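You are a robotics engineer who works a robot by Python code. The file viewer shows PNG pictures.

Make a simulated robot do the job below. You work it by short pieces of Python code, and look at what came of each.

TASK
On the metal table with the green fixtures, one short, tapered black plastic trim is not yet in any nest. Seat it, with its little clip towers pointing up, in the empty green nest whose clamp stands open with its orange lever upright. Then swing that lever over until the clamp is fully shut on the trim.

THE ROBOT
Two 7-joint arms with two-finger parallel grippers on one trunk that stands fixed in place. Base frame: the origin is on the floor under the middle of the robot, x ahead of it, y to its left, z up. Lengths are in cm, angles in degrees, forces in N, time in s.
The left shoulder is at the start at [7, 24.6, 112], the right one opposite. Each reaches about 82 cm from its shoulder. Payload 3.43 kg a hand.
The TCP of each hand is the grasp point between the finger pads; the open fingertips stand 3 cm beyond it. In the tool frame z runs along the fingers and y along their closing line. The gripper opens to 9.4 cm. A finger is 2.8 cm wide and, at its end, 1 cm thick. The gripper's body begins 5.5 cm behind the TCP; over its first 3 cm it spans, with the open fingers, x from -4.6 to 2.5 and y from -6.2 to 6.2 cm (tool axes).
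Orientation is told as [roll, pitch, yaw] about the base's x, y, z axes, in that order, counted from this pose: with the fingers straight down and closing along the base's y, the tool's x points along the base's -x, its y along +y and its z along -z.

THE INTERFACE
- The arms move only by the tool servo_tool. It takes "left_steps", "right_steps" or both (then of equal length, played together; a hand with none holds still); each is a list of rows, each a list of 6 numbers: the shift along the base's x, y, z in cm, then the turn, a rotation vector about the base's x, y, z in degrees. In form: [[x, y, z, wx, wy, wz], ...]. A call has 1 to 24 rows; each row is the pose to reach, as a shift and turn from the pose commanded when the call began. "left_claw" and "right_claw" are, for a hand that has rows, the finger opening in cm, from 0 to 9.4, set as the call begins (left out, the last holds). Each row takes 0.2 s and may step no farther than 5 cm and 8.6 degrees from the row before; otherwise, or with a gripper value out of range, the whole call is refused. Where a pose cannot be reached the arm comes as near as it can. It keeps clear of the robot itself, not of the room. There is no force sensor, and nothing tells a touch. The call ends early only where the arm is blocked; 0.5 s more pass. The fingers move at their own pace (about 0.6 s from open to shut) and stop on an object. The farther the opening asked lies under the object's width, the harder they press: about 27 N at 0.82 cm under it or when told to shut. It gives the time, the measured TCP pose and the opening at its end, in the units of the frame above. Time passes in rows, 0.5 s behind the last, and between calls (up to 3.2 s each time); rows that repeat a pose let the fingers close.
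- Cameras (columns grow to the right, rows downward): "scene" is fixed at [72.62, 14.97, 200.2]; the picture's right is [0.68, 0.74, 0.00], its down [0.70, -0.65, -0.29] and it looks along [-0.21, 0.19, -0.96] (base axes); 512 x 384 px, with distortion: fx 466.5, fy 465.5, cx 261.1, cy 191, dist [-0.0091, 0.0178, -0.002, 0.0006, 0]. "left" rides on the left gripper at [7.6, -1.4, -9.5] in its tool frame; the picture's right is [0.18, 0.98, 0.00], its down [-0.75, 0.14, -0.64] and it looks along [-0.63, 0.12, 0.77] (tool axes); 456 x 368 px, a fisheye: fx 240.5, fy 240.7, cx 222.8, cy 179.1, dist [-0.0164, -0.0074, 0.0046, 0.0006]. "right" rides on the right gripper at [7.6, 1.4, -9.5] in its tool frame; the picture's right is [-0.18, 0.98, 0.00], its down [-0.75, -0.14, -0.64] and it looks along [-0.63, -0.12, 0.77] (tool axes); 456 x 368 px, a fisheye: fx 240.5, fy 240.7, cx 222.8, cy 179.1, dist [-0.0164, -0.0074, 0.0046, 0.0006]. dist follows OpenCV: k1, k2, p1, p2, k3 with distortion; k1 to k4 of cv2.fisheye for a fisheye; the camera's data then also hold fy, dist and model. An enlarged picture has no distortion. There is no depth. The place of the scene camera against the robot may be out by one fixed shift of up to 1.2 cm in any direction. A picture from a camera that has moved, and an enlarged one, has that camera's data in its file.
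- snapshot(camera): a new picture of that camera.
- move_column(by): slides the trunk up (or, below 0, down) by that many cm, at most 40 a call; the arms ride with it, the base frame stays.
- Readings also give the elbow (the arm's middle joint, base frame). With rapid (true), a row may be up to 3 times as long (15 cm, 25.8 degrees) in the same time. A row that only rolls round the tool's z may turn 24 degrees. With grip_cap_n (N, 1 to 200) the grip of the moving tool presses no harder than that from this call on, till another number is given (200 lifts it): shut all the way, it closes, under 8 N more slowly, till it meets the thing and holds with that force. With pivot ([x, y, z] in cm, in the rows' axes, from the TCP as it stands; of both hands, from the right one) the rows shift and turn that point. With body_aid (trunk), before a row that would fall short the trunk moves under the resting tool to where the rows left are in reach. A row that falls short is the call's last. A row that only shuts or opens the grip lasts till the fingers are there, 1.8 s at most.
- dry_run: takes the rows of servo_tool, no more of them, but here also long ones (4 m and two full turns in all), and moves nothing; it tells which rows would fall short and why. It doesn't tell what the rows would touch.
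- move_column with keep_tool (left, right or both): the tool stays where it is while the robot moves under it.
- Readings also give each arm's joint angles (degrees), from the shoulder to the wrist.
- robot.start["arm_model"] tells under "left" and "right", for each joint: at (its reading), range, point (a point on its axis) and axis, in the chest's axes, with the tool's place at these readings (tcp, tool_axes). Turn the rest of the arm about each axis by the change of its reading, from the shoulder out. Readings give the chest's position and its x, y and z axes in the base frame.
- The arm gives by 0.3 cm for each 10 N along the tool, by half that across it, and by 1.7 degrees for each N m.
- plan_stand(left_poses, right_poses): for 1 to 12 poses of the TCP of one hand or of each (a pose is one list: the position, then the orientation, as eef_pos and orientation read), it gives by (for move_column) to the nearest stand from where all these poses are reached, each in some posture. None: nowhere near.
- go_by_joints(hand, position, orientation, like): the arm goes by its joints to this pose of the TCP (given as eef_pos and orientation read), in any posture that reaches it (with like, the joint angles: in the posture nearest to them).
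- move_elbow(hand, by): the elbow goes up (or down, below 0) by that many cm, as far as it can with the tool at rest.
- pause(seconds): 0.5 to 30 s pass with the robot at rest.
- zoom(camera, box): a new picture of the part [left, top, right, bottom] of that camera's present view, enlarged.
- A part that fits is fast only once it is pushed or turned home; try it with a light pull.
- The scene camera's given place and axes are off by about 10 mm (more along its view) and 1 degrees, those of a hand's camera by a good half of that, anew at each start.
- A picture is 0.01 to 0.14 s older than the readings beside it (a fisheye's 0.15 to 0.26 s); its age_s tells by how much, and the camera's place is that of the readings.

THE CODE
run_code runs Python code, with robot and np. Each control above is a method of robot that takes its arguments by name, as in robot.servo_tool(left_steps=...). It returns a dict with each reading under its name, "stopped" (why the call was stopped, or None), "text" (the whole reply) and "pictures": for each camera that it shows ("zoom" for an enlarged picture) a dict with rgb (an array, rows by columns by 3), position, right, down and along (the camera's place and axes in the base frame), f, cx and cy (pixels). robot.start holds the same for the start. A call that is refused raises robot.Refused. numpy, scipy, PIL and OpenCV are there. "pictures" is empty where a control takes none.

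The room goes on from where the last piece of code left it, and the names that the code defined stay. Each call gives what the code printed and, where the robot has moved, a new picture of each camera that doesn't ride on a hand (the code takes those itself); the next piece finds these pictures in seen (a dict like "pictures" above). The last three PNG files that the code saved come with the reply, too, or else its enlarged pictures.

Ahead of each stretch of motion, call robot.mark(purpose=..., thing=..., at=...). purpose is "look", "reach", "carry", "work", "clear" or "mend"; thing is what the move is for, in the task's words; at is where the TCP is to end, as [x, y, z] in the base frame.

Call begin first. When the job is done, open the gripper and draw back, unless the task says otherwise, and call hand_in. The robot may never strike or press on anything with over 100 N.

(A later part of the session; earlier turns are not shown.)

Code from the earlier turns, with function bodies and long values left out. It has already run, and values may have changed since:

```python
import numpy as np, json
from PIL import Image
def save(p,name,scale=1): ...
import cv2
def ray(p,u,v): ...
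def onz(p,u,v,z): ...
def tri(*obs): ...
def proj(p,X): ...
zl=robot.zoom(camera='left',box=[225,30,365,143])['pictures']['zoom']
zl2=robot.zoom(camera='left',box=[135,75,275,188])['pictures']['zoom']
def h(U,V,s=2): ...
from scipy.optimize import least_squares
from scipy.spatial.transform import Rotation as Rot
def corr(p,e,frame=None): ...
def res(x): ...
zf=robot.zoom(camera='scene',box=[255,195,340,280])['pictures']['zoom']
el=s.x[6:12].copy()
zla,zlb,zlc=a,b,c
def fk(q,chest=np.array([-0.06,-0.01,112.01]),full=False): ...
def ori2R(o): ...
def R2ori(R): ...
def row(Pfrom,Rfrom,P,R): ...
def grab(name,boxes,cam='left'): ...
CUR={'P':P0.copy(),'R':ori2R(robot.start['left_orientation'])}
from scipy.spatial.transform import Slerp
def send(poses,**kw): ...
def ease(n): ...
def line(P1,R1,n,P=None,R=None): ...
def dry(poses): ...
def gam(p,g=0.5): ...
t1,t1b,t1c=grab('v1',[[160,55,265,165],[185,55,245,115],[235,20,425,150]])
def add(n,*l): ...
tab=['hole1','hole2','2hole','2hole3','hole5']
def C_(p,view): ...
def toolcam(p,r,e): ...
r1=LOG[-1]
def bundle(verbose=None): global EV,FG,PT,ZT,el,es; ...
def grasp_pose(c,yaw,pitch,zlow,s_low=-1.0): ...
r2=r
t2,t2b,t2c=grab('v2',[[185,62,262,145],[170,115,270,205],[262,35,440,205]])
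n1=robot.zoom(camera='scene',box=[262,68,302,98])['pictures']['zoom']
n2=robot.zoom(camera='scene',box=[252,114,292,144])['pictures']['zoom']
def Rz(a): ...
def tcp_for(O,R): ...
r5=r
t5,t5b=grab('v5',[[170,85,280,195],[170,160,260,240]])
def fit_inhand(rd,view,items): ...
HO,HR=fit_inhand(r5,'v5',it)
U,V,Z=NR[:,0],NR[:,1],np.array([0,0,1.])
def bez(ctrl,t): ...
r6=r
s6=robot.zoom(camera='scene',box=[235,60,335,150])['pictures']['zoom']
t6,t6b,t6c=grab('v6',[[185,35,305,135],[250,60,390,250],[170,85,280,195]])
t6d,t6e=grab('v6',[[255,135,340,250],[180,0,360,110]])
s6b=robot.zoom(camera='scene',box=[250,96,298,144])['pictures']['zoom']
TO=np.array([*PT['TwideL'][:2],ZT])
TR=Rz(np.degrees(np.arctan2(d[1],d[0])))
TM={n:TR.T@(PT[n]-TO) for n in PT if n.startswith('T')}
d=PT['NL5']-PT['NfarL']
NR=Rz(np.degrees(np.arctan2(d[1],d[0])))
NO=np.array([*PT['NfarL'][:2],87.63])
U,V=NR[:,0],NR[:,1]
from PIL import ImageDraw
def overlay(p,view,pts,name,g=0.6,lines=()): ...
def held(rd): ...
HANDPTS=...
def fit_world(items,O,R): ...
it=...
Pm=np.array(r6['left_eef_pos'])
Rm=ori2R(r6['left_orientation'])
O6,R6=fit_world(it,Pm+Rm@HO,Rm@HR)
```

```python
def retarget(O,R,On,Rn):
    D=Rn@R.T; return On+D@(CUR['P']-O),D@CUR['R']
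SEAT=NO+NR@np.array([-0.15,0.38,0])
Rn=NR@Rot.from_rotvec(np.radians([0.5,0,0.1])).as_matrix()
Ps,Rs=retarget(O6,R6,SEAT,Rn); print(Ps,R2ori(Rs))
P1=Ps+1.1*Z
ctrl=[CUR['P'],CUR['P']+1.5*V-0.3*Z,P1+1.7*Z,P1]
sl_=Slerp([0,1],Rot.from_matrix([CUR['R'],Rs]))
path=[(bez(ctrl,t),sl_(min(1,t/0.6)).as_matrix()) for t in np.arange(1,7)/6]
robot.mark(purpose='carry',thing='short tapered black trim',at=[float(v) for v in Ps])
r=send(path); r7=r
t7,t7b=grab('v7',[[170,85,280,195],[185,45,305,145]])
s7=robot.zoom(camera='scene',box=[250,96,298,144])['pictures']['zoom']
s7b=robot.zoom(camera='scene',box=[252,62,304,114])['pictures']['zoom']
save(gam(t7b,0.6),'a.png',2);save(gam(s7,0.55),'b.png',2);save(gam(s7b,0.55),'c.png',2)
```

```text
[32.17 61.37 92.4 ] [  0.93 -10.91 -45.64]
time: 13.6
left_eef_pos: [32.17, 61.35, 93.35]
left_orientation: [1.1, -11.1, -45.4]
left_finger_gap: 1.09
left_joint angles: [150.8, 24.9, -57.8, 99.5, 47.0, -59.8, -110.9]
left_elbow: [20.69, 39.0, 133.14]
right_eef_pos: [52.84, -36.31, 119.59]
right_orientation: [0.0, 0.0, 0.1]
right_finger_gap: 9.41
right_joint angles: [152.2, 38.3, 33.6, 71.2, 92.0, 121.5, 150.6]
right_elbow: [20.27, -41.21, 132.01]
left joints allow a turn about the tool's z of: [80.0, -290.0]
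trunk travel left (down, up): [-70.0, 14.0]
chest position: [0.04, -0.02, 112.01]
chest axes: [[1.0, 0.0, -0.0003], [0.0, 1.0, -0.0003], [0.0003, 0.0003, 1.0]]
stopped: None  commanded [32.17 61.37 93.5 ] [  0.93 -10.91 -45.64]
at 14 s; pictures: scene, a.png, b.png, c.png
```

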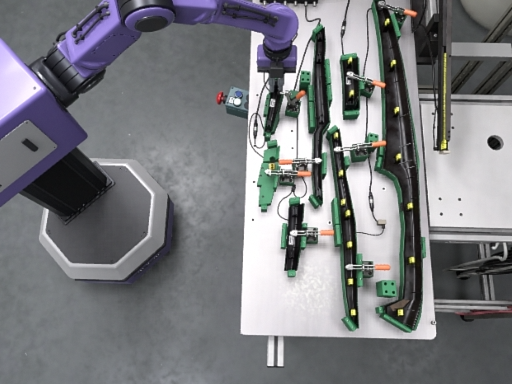

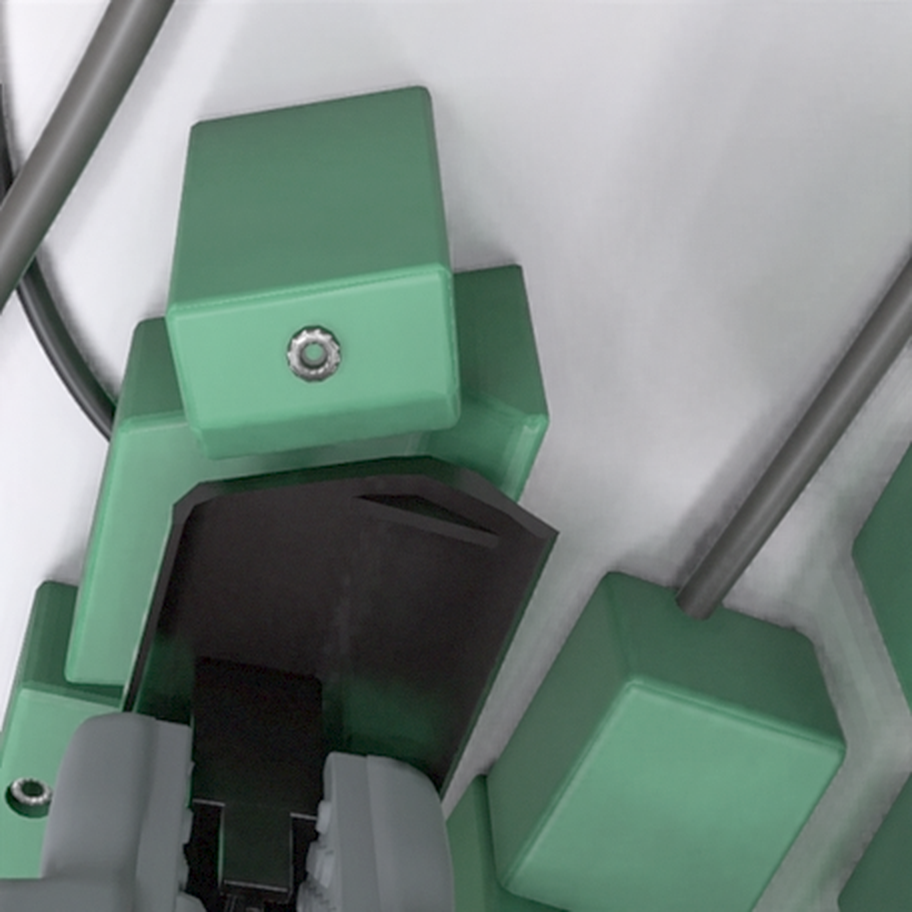

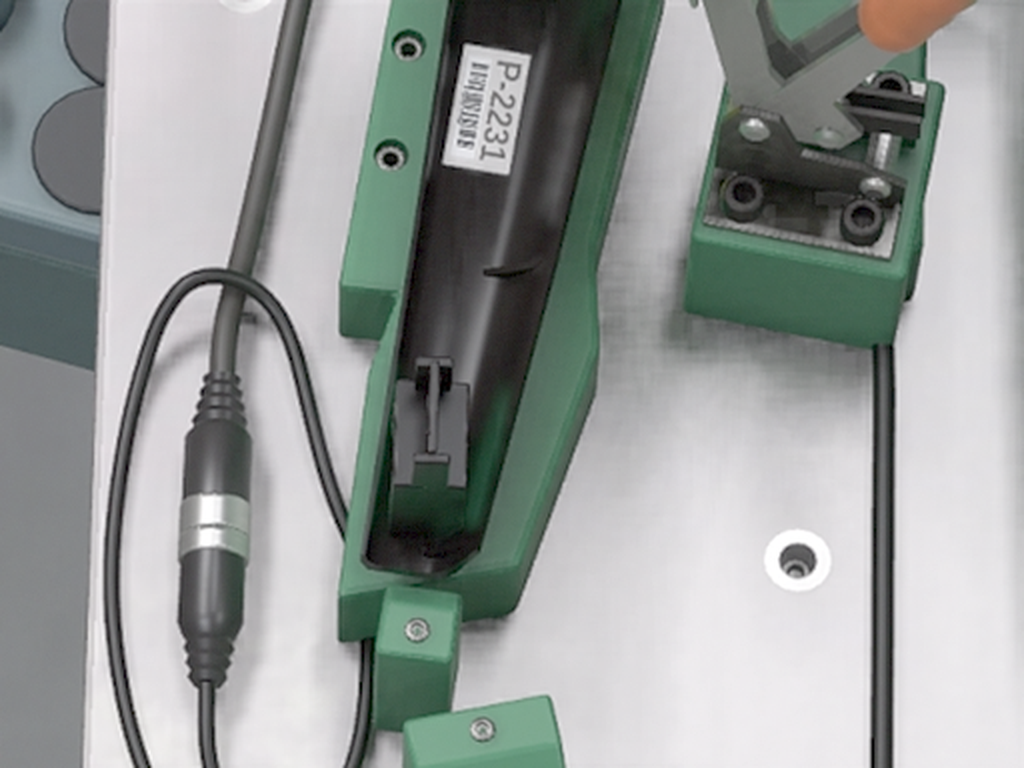

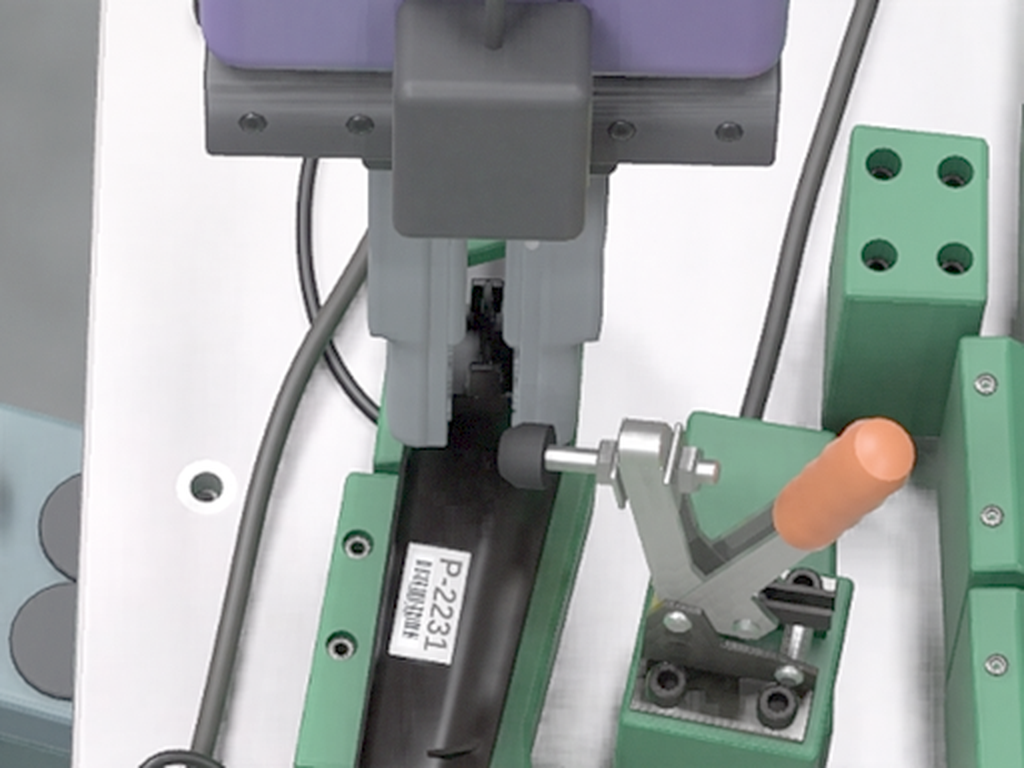

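```python
for n,uv in [('stopfar',(314,353)),('NfarL',(120,420)),('Ntip',(547,417)),('NfsBL',(169,306)),('NfsBR',(447,267)),('NfsL',(211,459)),('NfsR',(457,423))]: add(n,(t7b,*uv,'v7'))
add('sa',(t7b,29,794,'v7'))
add('blkA',(t7b,634,680,'v7'),(t6,820,667,'v6'))
bundle(['N','s'])
for n in PT:
    if n.startswith('N') or n.startswith('s'): print(n,NR.T@(PT[n]-NO))
it=[(n,t7,'v7',uv,sg) for n,uv,sg in HANDPTS]+[('TnarR',s7,'s',(481,545),1),('TnarL',s7,'s',(361,556),1),('Tlab2',s7,'s',(443,163),0.7),('Tlab3',s7,'s',(511,175),0.7),('Tlab1',s7,'s',(464,43),0.7)]
O7,R7=fit_world(it,SEAT+1.0*Z,NR)
```

```text
cost 98.07419332668928 es [ 1.88 -0.28 -0.86 -0.49  0.34  0.66] el [ 0.32 -0.17 -0.01 -0.13  0.51 -0.36] table 85.59677853500088 fg [-0.02  0.04 -0.  ] 
sd [0.43 0.27 0.23 0.12 0.21 0.13 0.05 0.06 0.15 0.16 0.14 0.14 0.13 0.03
 0.04 0.06]
{'v0': array([ 0.02, -0.02,  0.01,  0.06,  0.11,  0.02]), 'v1': array([-0.03, -0.04, -0.04,  0.05, -0.02, -0.07]), 'v2': array([ 0.02, -0.01,  0.13,  0.04,  0.02,  0.  ]), 'v6': array([-0.09,  0.05,  0.02, -0.14, -0.12, -0.05]), 'v7': array([ 0.1 ,  0.02, -0.07, -0.08,  0.04,  0.06])}
worst [('NnsL', 'v0', 3.3), ('NfsL', 'v0', 2.8), ('NwallN', 'v0', 2.5), ('TwideL', 'v1', 2.4), ('NfsR', 'v6', 2.1), ('NwallN', 's', 2.0), ('NfsR', 'v0', 1.6), ('TshWR', 'v1', 1.5)]
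fing [-2.52  0.78 -1.3   0.69 -1.68  0.56  0.06 -0.02  1.61 -0.86  1.63 -1.18
  1.44 -0.29]
NL4 [36.48 53.59 87.64]
NL5 [39.07 50.47 87.59]
NR4 [38.78 56.63 87.6 ]
NR5 [40.67 52.98 87.55]
NfarL [29.74 61.77 87.55]
Nfoot [31.02 64.38 87.62]
NfsBL [28.63 63.3  89.16]
NfsBR [29.55 65.19 89.16]
NfsL [29.95 62.7  88.8 ]
NfsR [30.81 64.59 88.88]
NnsL [39.84 50.83 88.7 ]
NnsR [40.71 51.6  88.58]
Ntip [31.37 65.16 88.49]
NwallN [33.85 62.4  88.5 ]
sa [32.59 58.16 87.61]
sb [33.85 56.52 87.63]
sc [38.34 52.74 87.64]
stopfar [29.5  64.05 89.29]
stopnear [40.78 50.53 89.08]
NL4 [10.59 -0.09  0.01]
NL5 [14.65 -0.08 -0.04]
NR4 [ 9.7   3.61 -0.03]
NR5 [13.73  2.75 -0.08]
NfarL [-0.01 -0.1  -0.08]
Nfoot [-1.21  2.54 -0.01]
NfsBL [-1.89  0.01  1.53]
NfsBR [-2.77  1.92  1.53]
NfsL [-0.59  0.65  1.17]
NfsR [-1.51  2.51  1.25]
NnsL [14.86  0.74  1.07]
NnsR [14.82  1.9   0.95]
Ntip [-1.59  3.31  0.86]
NwallN [2.12 3.47 0.87]
sa [ 4.59 -0.2  -0.02]
sb [ 6.66 -0.27  0.  ]
sc [12.43  0.8   0.01]
stopfar [-1.92  1.15  1.66]
stopnear [15.69  1.27  1.45]
dx [ 0.03  0.06 -0.07 -1.    0.51 -0.77] 
res [-1.07  0.6   0.51  0.39 -0.47  0.25  0.01  0.42  0.58 -0.65  0.83 -0.8
  0.06 -0.77 -0.38  1.43  1.18 -1.22  0.04 -1.68 -1.42 -0.78  0.91  1.57] 
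sd [0.02 0.01 0.02 0.42 0.31 0.08]
in nest frame [-0.17  0.44  0.93] [-1.    0.51 -0.77]
at 14 s; pictures: none, as the robot has not moved
```

```python
d=PT['NL5']-PT['NfarL']; NR=Rz(np.degrees(np.arctan2(d[1],d[0]))); NO=np.array([*PT['NfarL'][:2],87.62]); U,V=NR[:,0],NR[:,1]
SEAT=NO+NR@np.array([-0.14,0.35,0])
Rn=NR@Rot.from_rotvec(np.radians([-0.5,0.3,0.05])).as_matrix()
Ps,Rs=retarget(O7,R7,SEAT,Rn); print(Ps,R2ori(Rs))
Ps=Ps-0.04*Z
path=[(Ps+0.6*Z,Rs),(Ps+0.22*Z,Rs),(Ps,Rs)]
r=send(path); r8=r
t8,t8b=grab('v8',[[170,85,280,195],[185,45,305,145]])
s8=robot.zoom(camera='scene',box=[250,96,298,144])['pictures']['zoom']
save(gam(t8b,0.6),'a.png',2);save(gam(s8,0.55),'b.png',2);save(gam(t8,0.55),'c.png',2)
```

```text
[32.01 61.24 92.57] [  1.42 -11.16 -44.81]
time: 14.4
left_eef_pos: [32.03, 61.17, 92.62]
left_orientation: [1.6, -11.5, -45.1]
left_finger_gap: 1.09
left_joint angles: [150.9, 25.6, -57.5, 100.6, 47.0, -57.6, -112.3]
left_elbow: [20.59, 39.17, 133.03]
right_eef_pos: [52.81, -36.35, 119.6]
right_orientation: [0.0, 0.0, 0.1]
right_finger_gap: 9.41
right_joint angles: [152.2, 38.2, 33.6, 71.2, 92.0, 121.5, 150.6]
right_elbow: [20.27, -41.21, 132.01]
left joints allow a turn about the tool's z of: [80.0, -290.0]
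trunk travel left (down, up): [-70.0, 14.0]
chest position: [-0.05, -0.03, 112.09]
chest axes: [[1.0, 0.0, 0.0001], [0.0, 1.0, 0.0001], [-0.0001, -0.0001, 1.0]]
stopped: None  commanded [32.01 61.24 92.53] [  1.42 -11.16 -44.81]
at 14 s; pictures: scene, a.png, b.png, c.png
```

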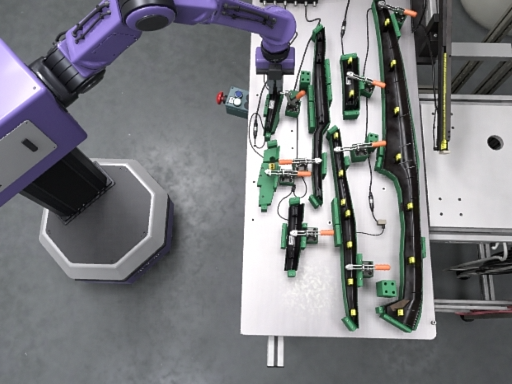

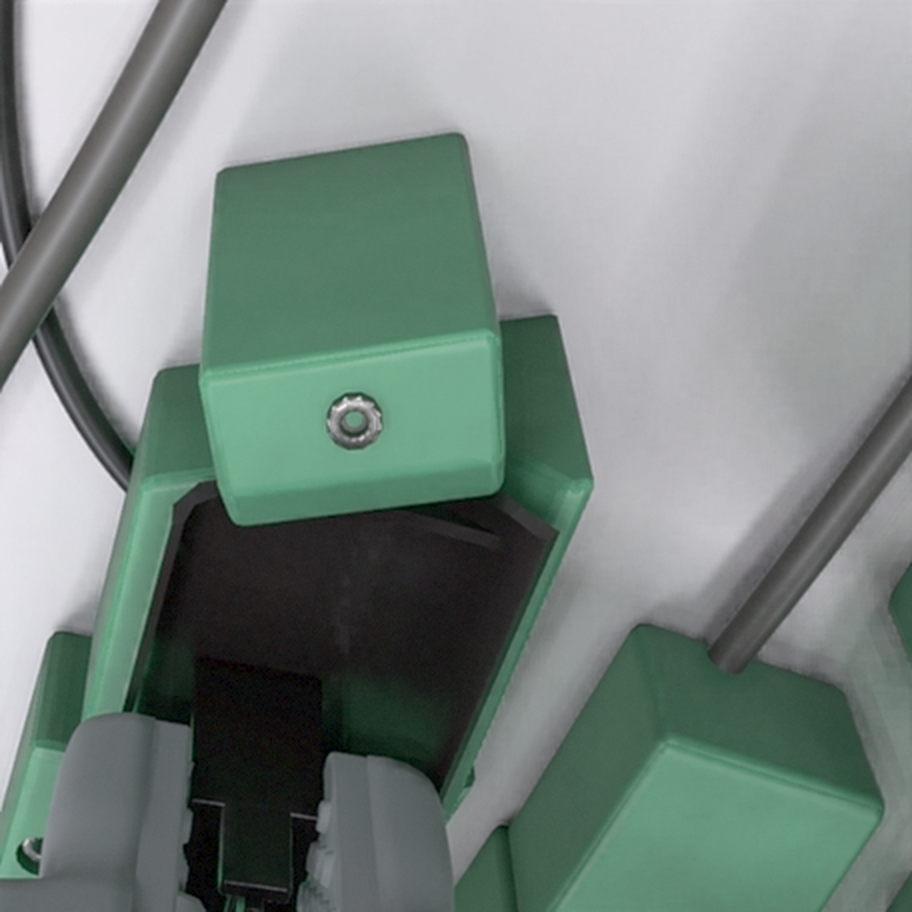

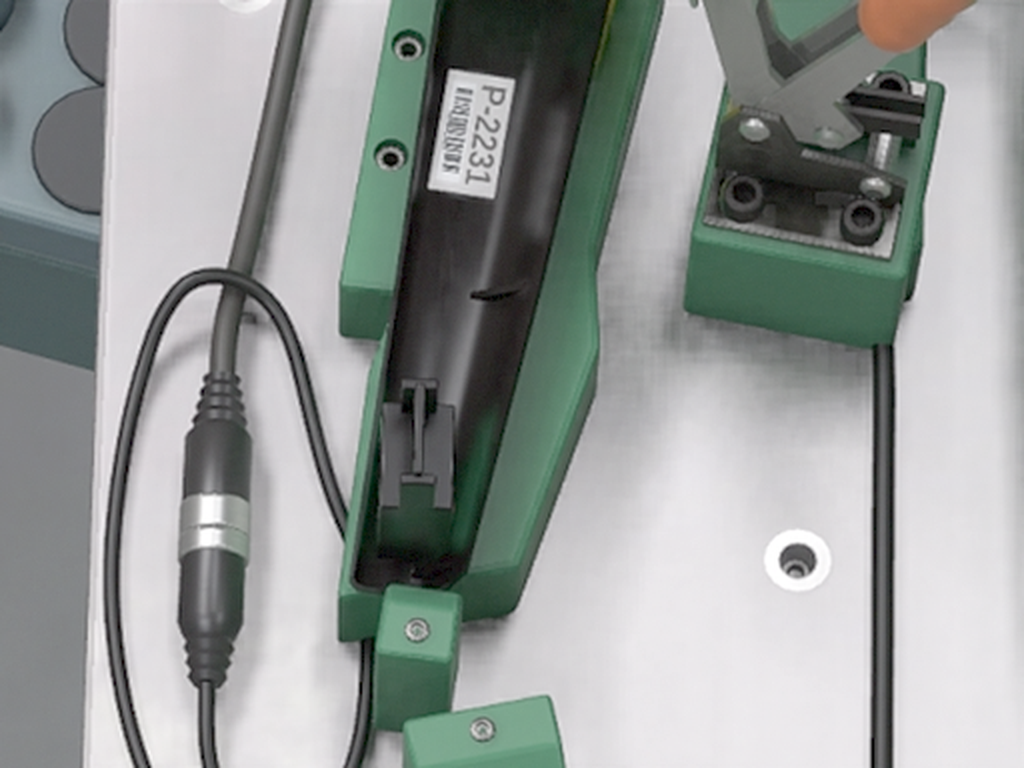

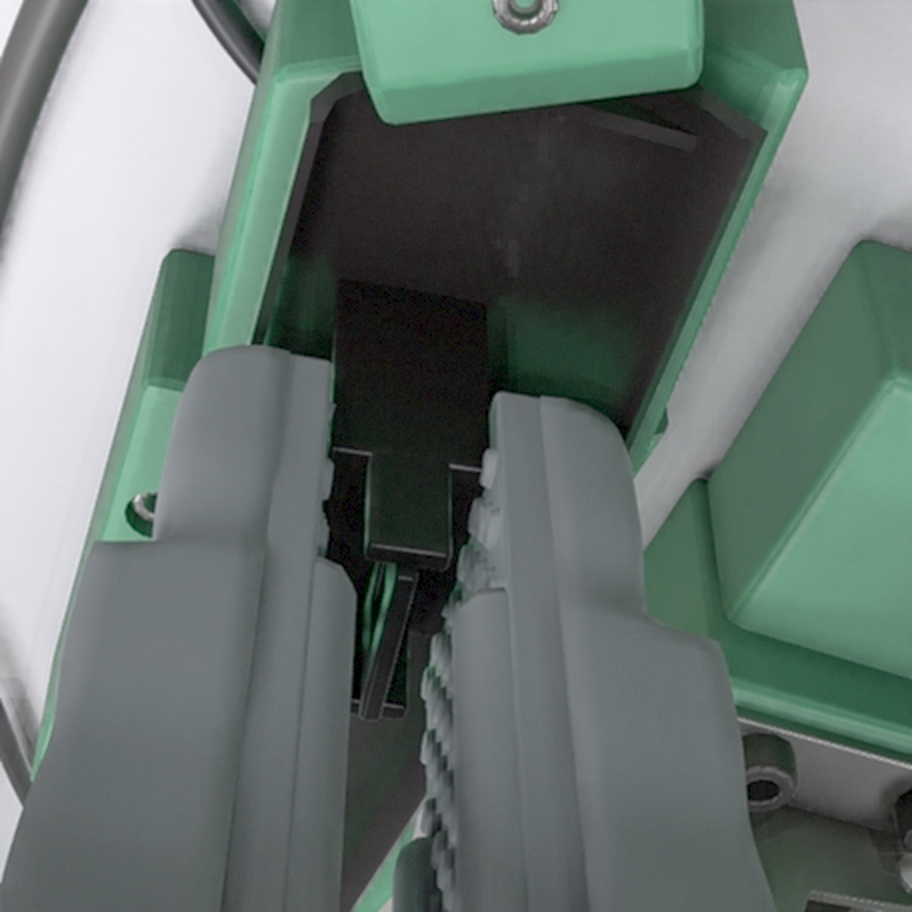

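```python
def fit_view(view,items):
    def res(x):
        r=[]
        for n,p,uv in items: r+=list((proj(corr(p,el+x),PT[n])[0]-h(*uv))/1.0)
        return np.r_[r,x[:3]/0.1,x[3:]/0.15]
    s=least_squares(res,np.zeros(6)); EV[view]=s.x; print(view,s.x,s.fun[:-6])
fit_view('v8',[('stopfar',t8b,(355,421)),('NfarL',t8b,(144,481)),('Ntip',t8b,(591,483)),('NfsBL',t8b,(203,375)),('NfsBR',t8b,(497,332)),('NfsL',t8b,(238,526)),('NfsR',t8b,(502,492)),('blkA',t8b,(666,742))])
it=[(n,t8,'v8',uv,sg) for n,uv,sg in HANDPTS if n!='TbotR']+[('TnarR',s8,'s',(470,568),1.5),('TnarL',s8,'s',(352,578),1),('Tlab2',s8,'s',(427,188),0.7),('Tlab3',s8,'s',(495,199),0.7),('Tlab1',s8,'s',(448,68),0.7)]
O8,R8=fit_world(it,SEAT,NR)
for n in ('TnarL','TnarR','Ttip','Tkink'): print(n,NR.T@(O8+R8@TM[n]-NO))
```

```text
v8 [-0.02 -0.13 -0.02  0.14  0.06  0.05] [-0.21  0.99 -0.53 -0.98  0.32  0.2  -0.01 -1.06 -0.42  1.24  1.04 -0.58
 -1.16 -0.05  1.29 -0.25]
dx [-0.06 -0.06  0.03 -0.74  0.58 -0.45] 
res [-0.64  0.71  0.22  0.31 -0.84  0.05  0.4  -0.2   0.57 -0.81 -0.08 -0.77
 -0.71  0.82  0.03 -0.54  0.92 -1.72 -0.8  -0.59  1.08  1.85] 
sd [0.02 0.01 0.03 0.46 0.35 0.09]
in nest frame [-0.14  0.27  0.03] [-0.74  0.58 -0.45]
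TnarL [14.59  0.16  0.64]
TnarR [14.61  2.05  1.5 ]
Ttip [-1.43  3.11  1.49]
Tkink [2.93 3.33 1.43]
at 14 s; pictures: none, as the robot has not moved
```

```python
k8,=grab('v8',[[265,140,385,255]])
sk=robot.zoom(camera='scene',box=[274,84,312,122])['pictures']['zoom']
sk2=robot.zoom(camera='scene',box=[263,154,319,196])['pictures']['zoom']
save(gam(t6d,0.6),'a.png',2);save(gam(sk,0.7),'b.png',2);save(gam(sk2,0.8),'c.png',2)
```

```text
at 14 s; pictures: a.png, b.png, c.png
```

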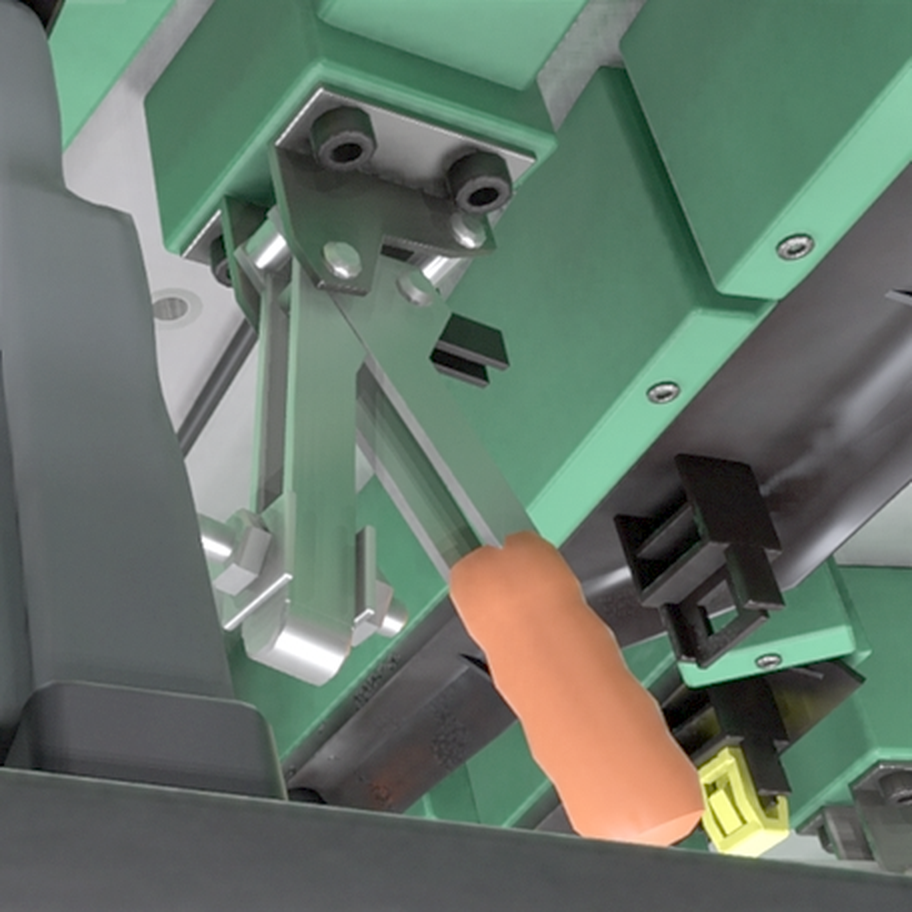

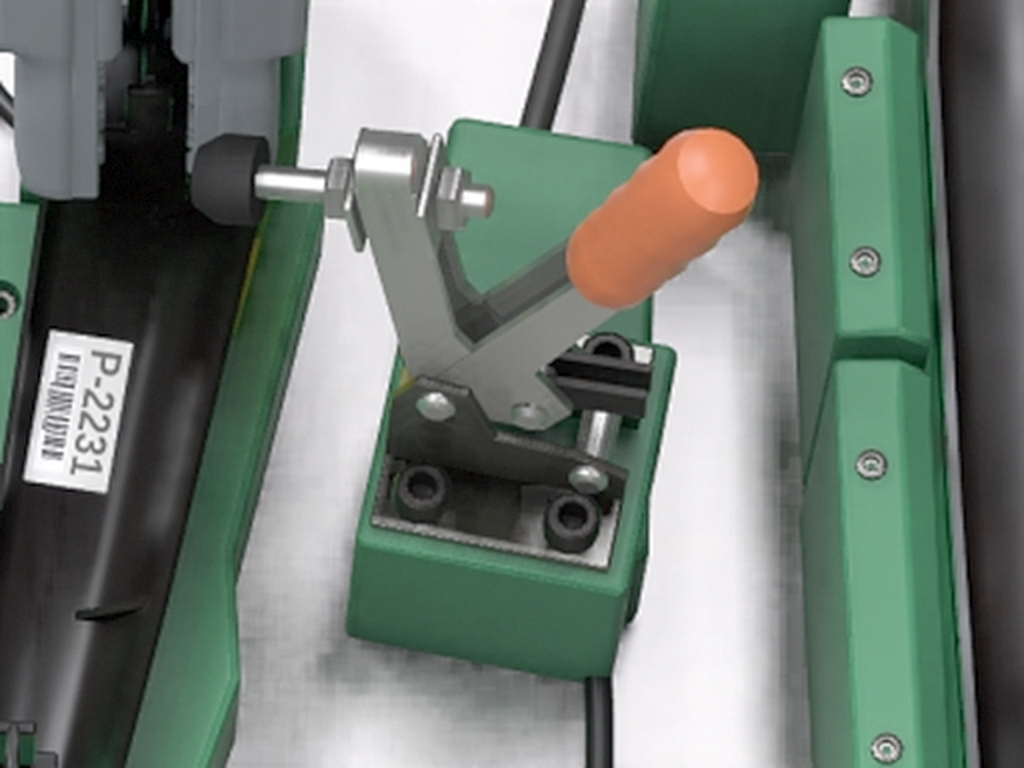

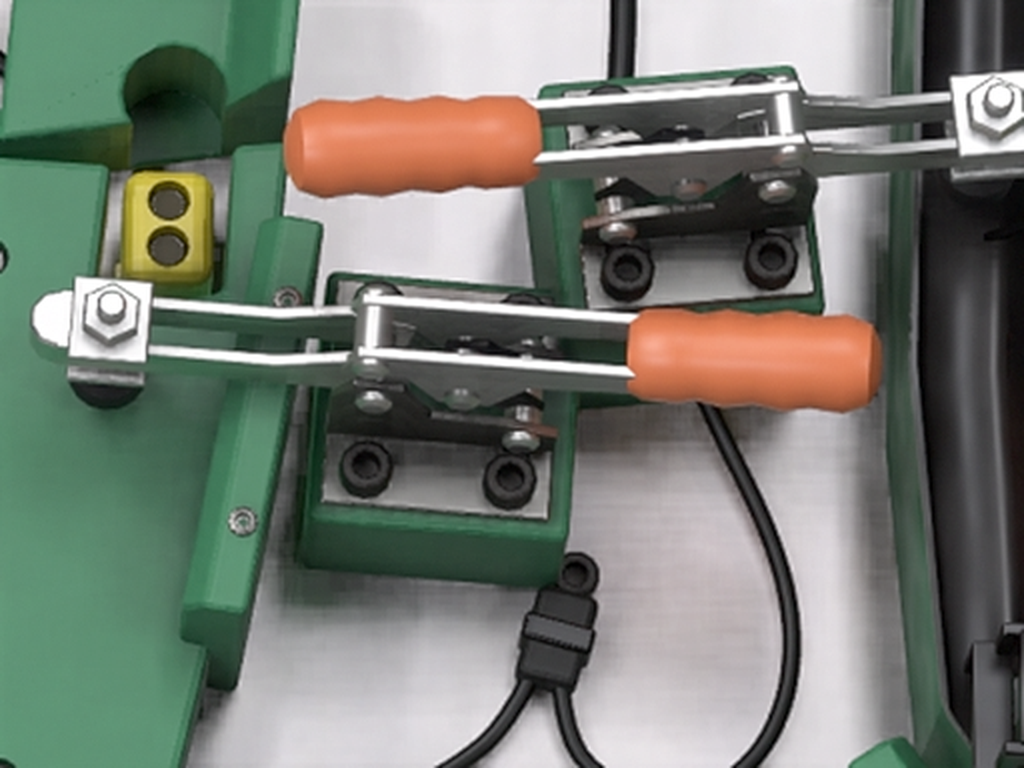

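```python
K={}
def T3(n,*l):
    X,e=tri(*[(C_(p,vw),*h(*uv)) for p,vw,uv in l]); K[n]=X; print(n,X,e); return X
T3('A',(sk,'s',(436,405)),(zlb,'v0',(318,447)))
T3('D',(sk,'s',(589,479)),(zlb,'v0',(322,543)))
T3('s1',(sk,'s',(422,489)),(zlb,'v0',(258,420)))
T3('s2',(sk,'s',(572,519)),(zlb,'v0',(282,538)))
T3('s4',(sk,'s',(608,352)),(t6d,'v6',(484,193)))
T3('Htop',(sk,'s',(718,171)),(zlb,'v0',(535,797)),(t6d,'v6',(665,832)))
T3('Hbase',(sk,'s',(608,268)),(zlb,'v0',(462,640)),(t6d,'v6',(512,570)))
T3('spin',(sk,'s',(489,202)),(zlb,'v0',(462,566)),(t6d,'v6',(398,622)))
T3('armtop',(sk,'s',(388,160)),(zlb,'v0',(452,497)),(t6d,'v6',(300,662)))
K['s3']=onz(C_(t6d,'v6'),*h(345,149),K['s4'][2]); print('s3',K['s3'])
K['Af']=onz(C_(t6d,'v6'),*h(342,261),K['A'][2]);K['Df']=onz(C_(t6d,'v6'),*h(469,231),K['D'][2]); print(K['Af'],K['Df'])
dd=K['s2']+K['s4']-K['s1']-K['s3']; ang=np.degrees(np.arctan2(dd[1],dd[0])); print('dir',ang)
T3('2end',(sk2,'s',(879,363)),(zl2,'v0',(569,779)))
T3('2start',(sk2,'s',(630,357)),(zl2,'v0',(517,712)))
T3('2nut',(sk2,'s',(111,301)),(zl2,'v0',(374,519)))
T3('2B',(sk2,'s',(371,325)),(zl2,'v0',(443,620)))
T3('3end',(zf,'s',(842,339)),(t1c,'v1',(370,757)),(t2c,'v2',(482,770)))
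T3('3B',(zf,'s',(597,339)),(t1c,'v1',(343,640)),(t2c,'v2',(516,616)))
T3('3nut',(zf,'s',(489,335)),(t1c,'v1',(328,577)),(t2c,'v2',(545,517)))
def onplane(p,vw,uv,X0,n):
    o,d=ray(C_(p,vw),*h(*uv)); return o+d*((X0-o)@n)/(d@n)
KR=Rz(ang); KO=(K['s1']+K['s2']+K['s3']+K['s4'])/4; KO[2]=0
for n in K:
    if n[0] not in '23': print(n,KR.T@(K[n]-KO))
d2=K['2end']-K['2nut']; R2_=Rz(np.degrees(np.arctan2(d2[1],d2[0]))); print(np.degrees(np.arctan2(d2[1],d2[0])))
for n in ('2end','2start','2nut','2B'): print(n,R2_.T@(K[n]-K['2B']*[1,1,0]))
for n,uv,off in [('A',(373,401),-0.62),('B',(367,364),-0.5),('C',(459,399),-0.5),('D',(521,440),-0.62),('s1',(366,467),-1.05),('s2',(510,479),-1.05)]:
    print('2',n,R2_.T@(onplane(sk2,'s',uv,K['2B']+off*R2_[:,1],R2_[:,1])-K['2B']*[1,1,0]))
print('C',KR.T@(onplane(sk,'s',(528,413),KO-0.5*KR[:,1],KR[:,1])-KO),KR.T@(onplane(t6d,'v6',(416,289),KO+0.5*KR[:,1],KR[:,1])-KO))
```

```text
A [38.61 60.2  90.48] [0.0, 0.0]
D [40.38 61.38 89.39] [0.04, 0.04]
s1 [38.86 59.8  88.93] [0.03, 0.03]
s2 [40.54 60.9  89.05] [0.01, 0.01]
s4 [39.19 62.87 89.18] [0.01, 0.01]
Htop [40.72 62.49 96.72] [0.03, 0.03, 0.05]
Hbase [39.82 61.87 93.88] [0.11, 0.07, 0.04]
spin [38.46 60.9  94.87] [0.01, 0.01, 0.01]
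armtop [37.42 60.08 95.52] [0.03, 0.09, 0.06]
s3 [37.51 61.72 89.18]
[37.89 61.3  90.48] [39.52 62.52 89.39]
dir 33.853067346448825
2end [56.22 50.47 91.24] [0.03, 0.03]
2start [53.86 48.26 91.25] [0.15, 0.15]
2nut [48.35 43.55 91.  ] [0.04, 0.04]
2B [51.08 45.82 91.24] [0.04, 0.04]
3end [70.4  44.05 91.2 ] [0.07, 0.07, 0.13]
3B [65.91 39.38 90.91] [0.06, 0.05, 0.07]
3nut [63.9  37.32 90.98] [0.03, 0.04, 0.04]
A [-0.97 -0.7  90.48]
D [ 1.15 -0.71 89.39]
s1 [-0.99 -1.17 88.93]
s2 [ 1.03 -1.2  89.05]
s4 [ 1.    1.2  89.18]
Htop [ 2.06  0.02 96.72]
Hbase [ 0.96  0.01 93.88]
spin [-0.71 -0.04 94.87]
armtop [-2.03 -0.14 95.52]
s3 [-1.04  1.17 89.18]
Af [-0.96  0.61 90.48]
Df [ 1.07  0.72 89.39]
41.302843663851995
2end [ 6.92  0.1  91.24]
2start [ 3.69 -0.01 91.25]
2nut [-3.56  0.1  91.  ]
2B [ 0.    0.   91.24]
2 A [ 0.17 -0.62 89.91]
2 B [ 0.02 -0.5  91.12]
2 C [ 1.35 -0.5  89.96]
2 D [ 2.29 -0.62 88.76]
2 s1 [ 0.19 -1.05 88.26]
2 s2 [ 2.2  -1.05 88.3 ]
C [ 0.21 -0.5  90.38] [ 0.19  0.5  90.45]
at 14 s; pictures: none, as the robot has not moved
```

```python
KX,KY=KR[:,0],KR[:,1]
def rect(p,vw,yoff,O=KO,R=KR,xr=(-5,9),zr=(88,98),s=60,g=0.6):
    xs=np.arange(xr[0],xr[1],1/s); zs=np.arange(zr[1],zr[0],-1/s)
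    XX,ZZ=np.meshgrid(xs,zs); W=O+XX[...,None]*R[:,0]+yoff*R[:,1]+ZZ[...,None]*Z
    uv=proj(C_(p,vw),W.reshape(-1,3)).reshape(*XX.shape,2).astype(np.float32)
    im=Image.fromarray(cv2.remap(gam(p,g)['rgb'],uv[...,0],uv[...,1],cv2.INTER_CUBIC)); d=ImageDraw.Draw(im)
    for x in range(int(xr[0]),int(xr[1])):
        for z in range(zr[0],zr[1]+1):
            u,v=(x-xr[0])*s,(zr[1]-z)*s; d.line([u-3,v,u+3,v],fill=(0,0,255)); d.line([u,v-3,u,v+3],fill=(0,0,255))
        d.text(((x-xr[0])*s+2,2),str(x),fill=(255,0,0))
    for z in range(zr[0],zr[1]): d.text((2,(zr[1]-z)*s-10),str(z),fill=(255,0,0))
    return im
rect(t6d,'v6',0.45).save('a.png'); rect(sk,'s',-0.45).save('b.png')
O2=K['2B']*[1,1,0]+1.14*R2_[:,0]
rect(sk2,'s',-0.45,O2,R2_).save('c.png')
```

```text
at 14 s; pictures: a.png, b.png, c.png
```

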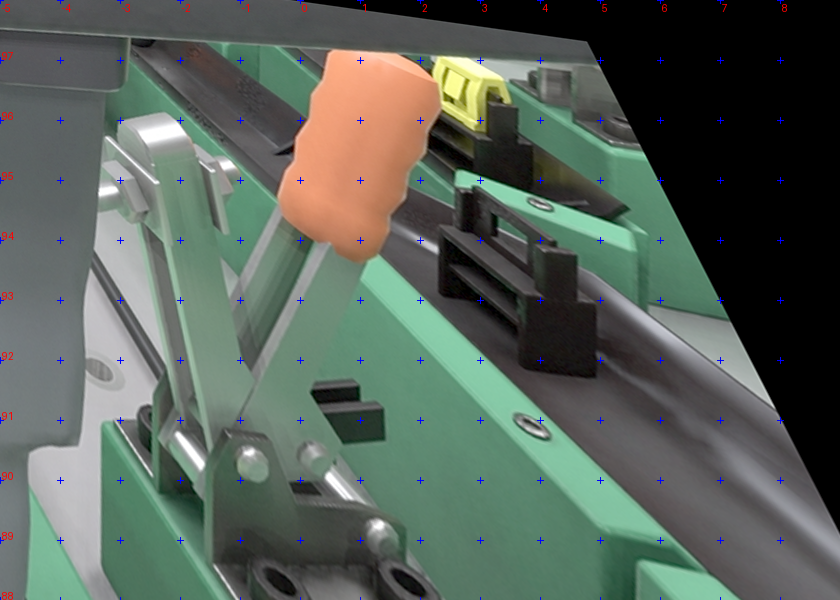

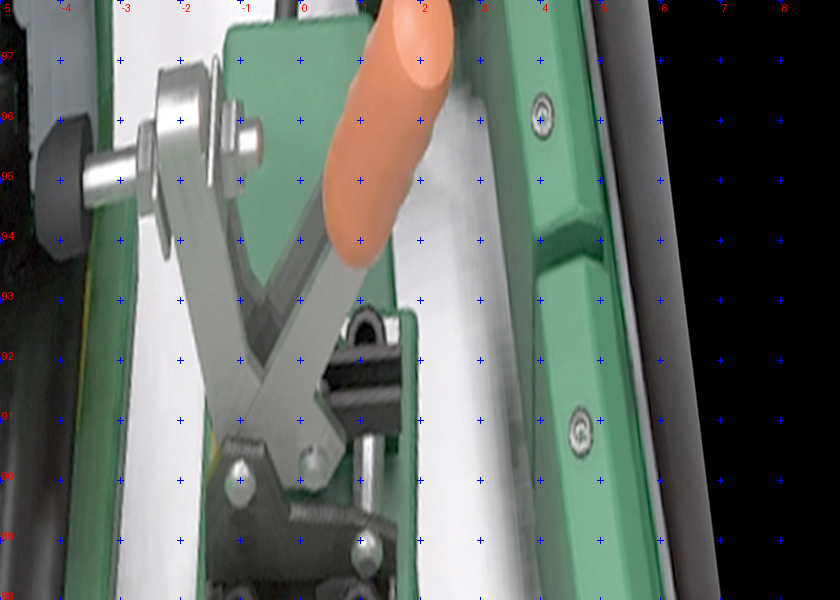

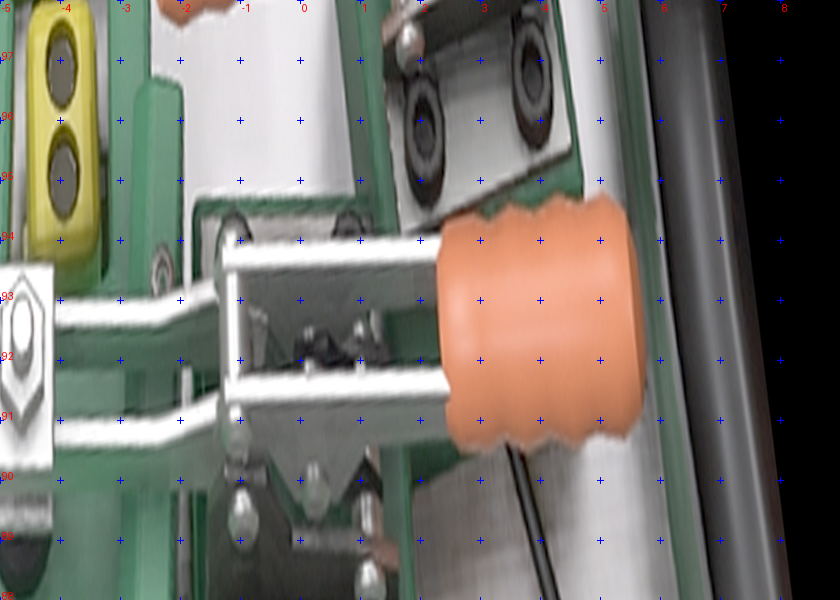

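```python
D=Rz(0.65)
Pn=CUR['P']+0.07*V+0.02*Z
r=send([(Pn,D@CUR['R'])]); r9=r
t9,t9b=grab('v9',[[170,85,280,195],[185,45,305,145]])
s9=robot.zoom(camera='scene',box=[250,96,298,144])['pictures']['zoom']
save(gam(t9b,0.6),'a.png',2);save(gam(s9,0.55),'b.png',2)
```

```text
time: 15.2
left_eef_pos: [32.02, 61.15, 92.69]
left_orientation: [1.2, -11.2, -44.2]
left_finger_gap: 1.09
left_joint angles: [150.4, 25.6, -57.4, 100.1, 47.1, -58.0, -111.0]
left_elbow: [20.59, 39.45, 132.98]
right_eef_pos: [52.68, -36.48, 119.5]
right_orientation: [0.0, -0.1, 0.1]
right_finger_gap: 9.41
right_joint angles: [152.2, 38.3, 33.6, 71.2, 92.0, 121.5, 150.6]
right_elbow: [20.27, -41.21, 132.01]
left joints allow a turn about the tool's z of: [80.0, -290.0]
trunk travel left (down, up): [-70.0, 14.0]
chest position: [-0.06, -0.05, 112.08]
chest axes: [[1.0, 0.0, 0.0002], [0.0, 1.0, 0.0003], [-0.0002, -0.0003, 1.0]]
stopped: None  commanded [32.06 61.29 92.55] [  1.42 -11.16 -44.16]
at 15 s; pictures: scene, a.png, b.png
```

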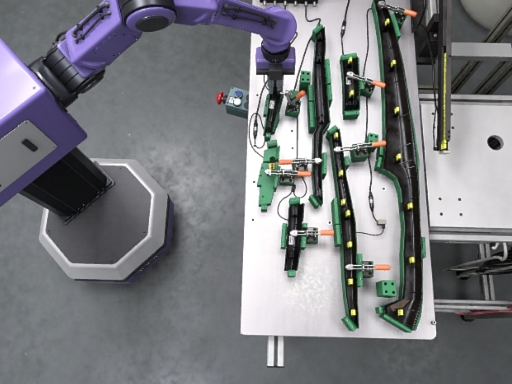

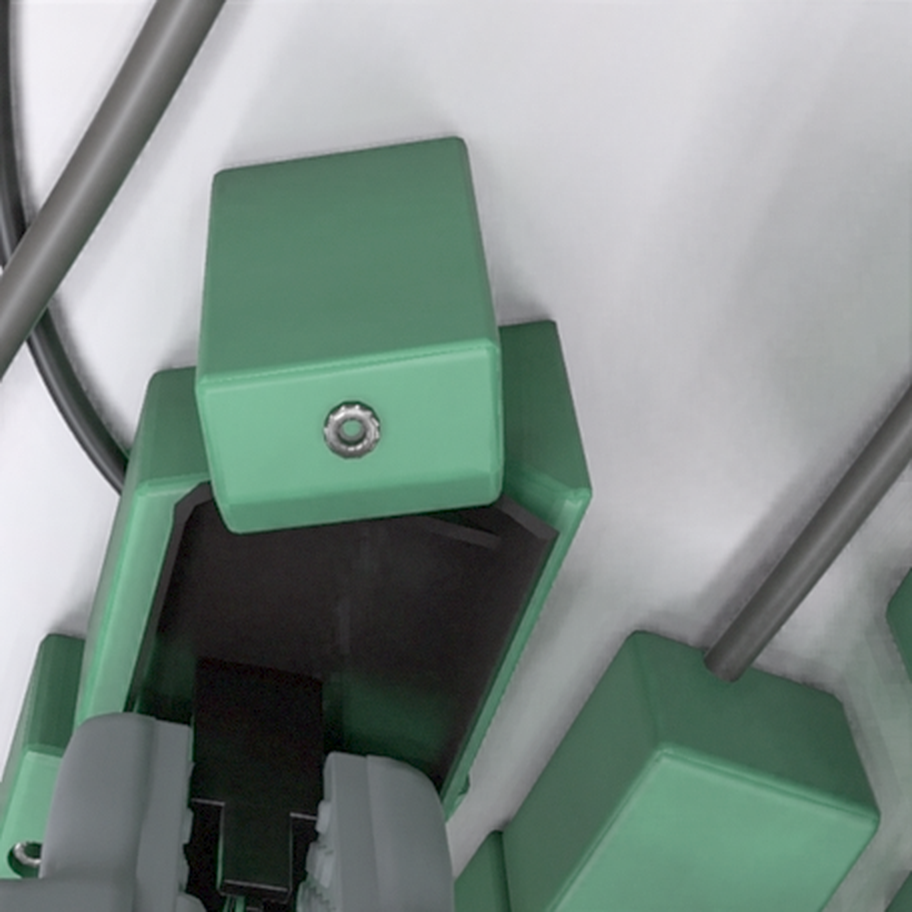

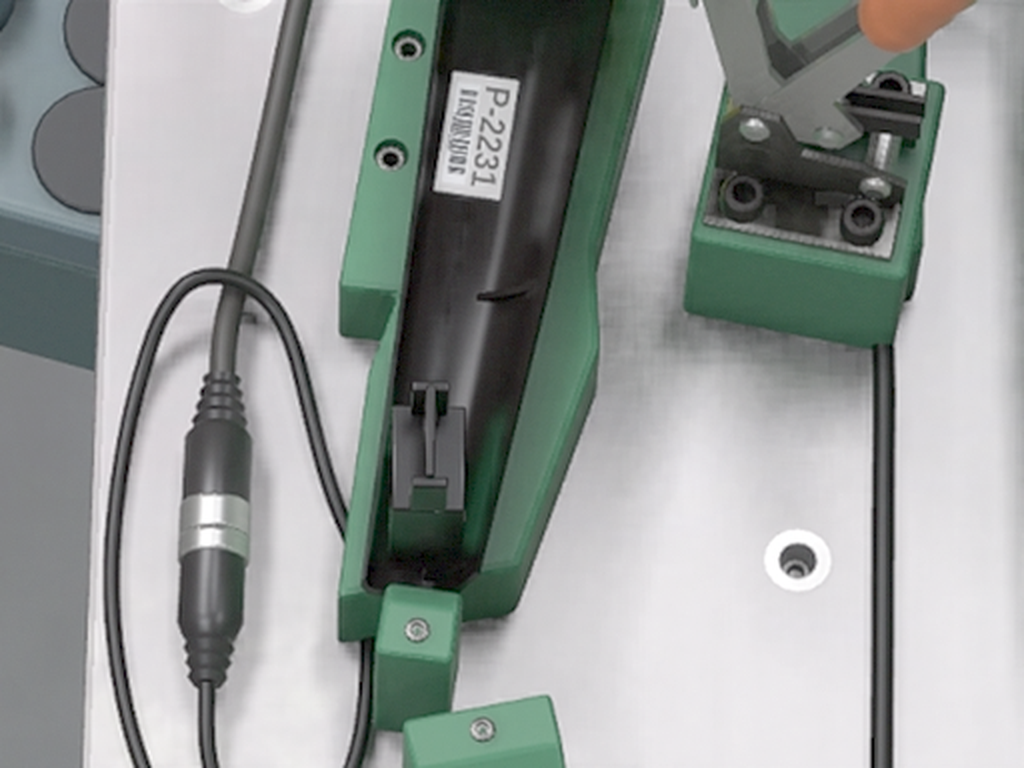

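```python
q=toolcam(t2b,r2,el)
for uv in [(637,203),(690,209),(745,218),(785,270),(820,455),(908,490)]:
    o,d=ray(q,*h(*uv)); X=o+d*(1.35-o[0])/d[0]; print(uv,X[1]-2.32/2,X[2])
Cx,Cz=0.2,90.42
def kpose(xt,zt,tilt,y=0.0):
    # fingertip centre at (xt,y,zt) in the clamp frame; fingers lean toward +KX by tilt
    Rt=Rot.from_rotvec(-np.radians(tilt)*KY).as_matrix()@ori2R([0,0,ang-90])
    tip=KO+xt*KX+y*KY+zt*Z
    return tip-3*Rt[:,2],Rt
def swing(th,tilt,along=5.65,off=1.68,extra=0.0):
    a=np.radians(th); t=np.radians(tilt); rho=0.45
    c=np.array([Cx,Cz])+along*np.array([np.cos(a),np.sin(a)])+(off+rho+extra)*np.array([-np.sin(a),np.cos(a)])
    zt=np.array([np.sin(t),-np.cos(t)]); yt=np.array([np.cos(t),np.sin(t)])
    tip=c-0.55*yt+rho*zt
    return tip
for th,tilt in [(64,16),(56,14),(48,12),(40,10),(32,8),(24,6),(16,4),(8,2),(0,0),(-3,0)]:
    tip=swing(th,tilt); t=np.radians(tilt); zt=np.array([np.sin(t),-np.cos(t)]); yt=np.array([np.cos(t),np.sin(t)])
    a=np.radians(th); A=np.array([[np.cos(a),np.sin(a)],[-np.sin(a),np.cos(a)]])
    print(th,tip,'step corner in lever frame',A@(tip+1.75*yt-1.6*zt-[Cx,Cz]),'left corner',tip-1.0*yt,kpose(*tip,tilt)[0],R2ori(kpose(*tip,tilt)[1]))
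```

```text
(637, 203) -0.020433726431966726 2.932387034727059
(690, 209) 0.3414167892303097 2.979894908864317
(745, 218) 0.7175974438785548 2.9911883252241243
(785, 270) 0.9211004159597602 2.387502427595102
(820, 455) 0.8848937311107081 0.33410220757997955
(908, 490) 1.3714851331034341 0.12798475469131887
64 [ 0.36 95.85] step corner in lever frame [7.31 2.01] left corner [-0.6  95.57] [38.64 61.06 98.73] [ 16.     0.   -56.15]
56 [ 1.17 95.73] step corner in lever frame [7.31 2.18] left corner [ 0.2  95.48] [39.4  61.57 98.64] [ 14.     0.   -56.15]
48 [ 1.95 95.49] step corner in lever frame [7.3  2.36] left corner [ 0.98 95.28] [40.13 62.06 98.42] [ 12.     0.   -56.15]
40 [ 2.7  95.14] step corner in lever frame [7.26 2.53] left corner [ 1.71 94.97] [40.83 62.54 98.1 ] [ 10.     0.   -56.15]
32 [ 3.38 94.7 ] step corner in lever frame [7.21 2.69] left corner [ 2.39 94.56] [41.49 62.97 97.67] [  8.     0.   -56.15]
24 [ 4.   94.16] step corner in lever frame [7.15 2.85] left corner [ 3.   94.05] [42.08 63.37 97.14] [  6.     0.   -56.15]
16 [ 4.53 93.54] step corner in lever frame [7.06 3.01] left corner [ 3.53 93.47] [42.61 63.73 96.53] [  4.     0.   -56.15]
8 [ 4.96 92.85] step corner in lever frame [6.96 3.15] left corner [ 3.97 92.81] [43.06 64.03 95.84] [  2.     0.   -56.15]
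0 [ 5.3 92.1] step corner in lever frame [6.85 3.28] left corner [ 4.3 92.1] [43.43 64.28 95.1 ] [  0.     0.   -56.15]
-3 [ 5.4 91.8] step corner in lever frame [6.79 3.34] left corner [ 4.4 91.8] [43.51 64.33 94.8 ] [  0.     0.   -56.15]
at 15 s; pictures: none, as the robot has not moved
```

```python
Pq,Rq=kpose(-0.35,97.3,10)
P=CUR['P']-0.12*V;R=CUR['R']
rel=[(P,R),(P+0.05*Z,R),(P+0.9*Z,R),(P+2.8*Z,R)]
S0=rel[-1][0]
ctrl=[S0,S0+4.0*Z,Pq+3.0*KY-2.2*KX+2.6*Z,Pq]
sl_=Slerp([0,1],Rot.from_matrix([R,Rq]))
go=[(bez(ctrl,t),sl_(t).as_matrix()) for t in (0.2,0.4,0.6,0.78,0.92,1.0)]
for Pp_,Rr in rel+go:
    cs=np.array([KR.T@(Pp_+Rr@np.array([sx*1.4,sy*1.8,3])-KO) for sx in (-1,1) for sy in (-1,1)])
    print(cs.min(0),cs.max(0))
print(dry(rel+go+[kpose(*swing(0,0),0)]))
robot.mark(purpose='clear',thing='short tapered black trim',at=[float(v) for v in S0])
r=send(rel,left_claw=1.6)
s10=robot.zoom(camera='scene',box=[250,96,298,144])['pictures']['zoom']
t10,=grab('v10',[[185,35,305,155]])
save(gam(t10,0.6),'a.png',2);save(gam(s10,0.55),'b.png',2)
```

```text
[-7.77  1.56 89.29] [-3.69  5.01 89.92]
[-7.77  1.56 89.34] [-3.69  5.01 89.97]
[-7.77  1.56 90.19] [-3.69  5.01 90.82]
[-7.77  1.56 92.09] [-3.69  5.01 92.72]
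[-7.36  1.62 94.36] [-3.36  4.96 95.01]
[-6.41  1.41 96.26] [-2.52  4.64 96.92]
[-5.11  0.88 97.51] [-1.33  3.98 98.16]
[-3.78  0.08 97.85] [-0.1   3.05 98.5 ]
[-2.72 -0.79 97.49] [ 0.88  2.07 98.12]
[-2.12 -1.4  96.99] [ 1.42  1.4  97.61]
every row is in reach
time: 16.5
left_eef_pos: [32.0, 61.18, 95.26]
left_orientation: [1.7, -11.3, -44.1]
left_finger_gap: 1.57
left_joint angles: [152.2, 22.1, -59.5, 100.7, 48.5, -61.7, -109.6]
left_elbow: [20.39, 38.29, 134.26]
right_eef_pos: [52.92, -36.39, 119.66]
right_orientation: [0.0, 0.0, 0.1]
right_finger_gap: 9.41
right_joint angles: [152.2, 38.2, 33.5, 71.1, 92.0, 121.6, 150.5]
right_elbow: [20.13, -41.35, 132.0]
left joints allow a turn about the tool's z of: [80.0, -290.0]
trunk travel left (down, up): [-70.0, 14.0]
chest position: [-0.02, 0.0, 112.04]
chest axes: [[1.0, -0.0001, -0.0001], [0.0001, 1.0, -0.0002], [0.0001, 0.0002, 1.0]]
stopped: None  commanded [31.97 61.21 95.35] [  1.42 -11.16 -44.16]
at 17 s; pictures: scene, a.png, b.png
```

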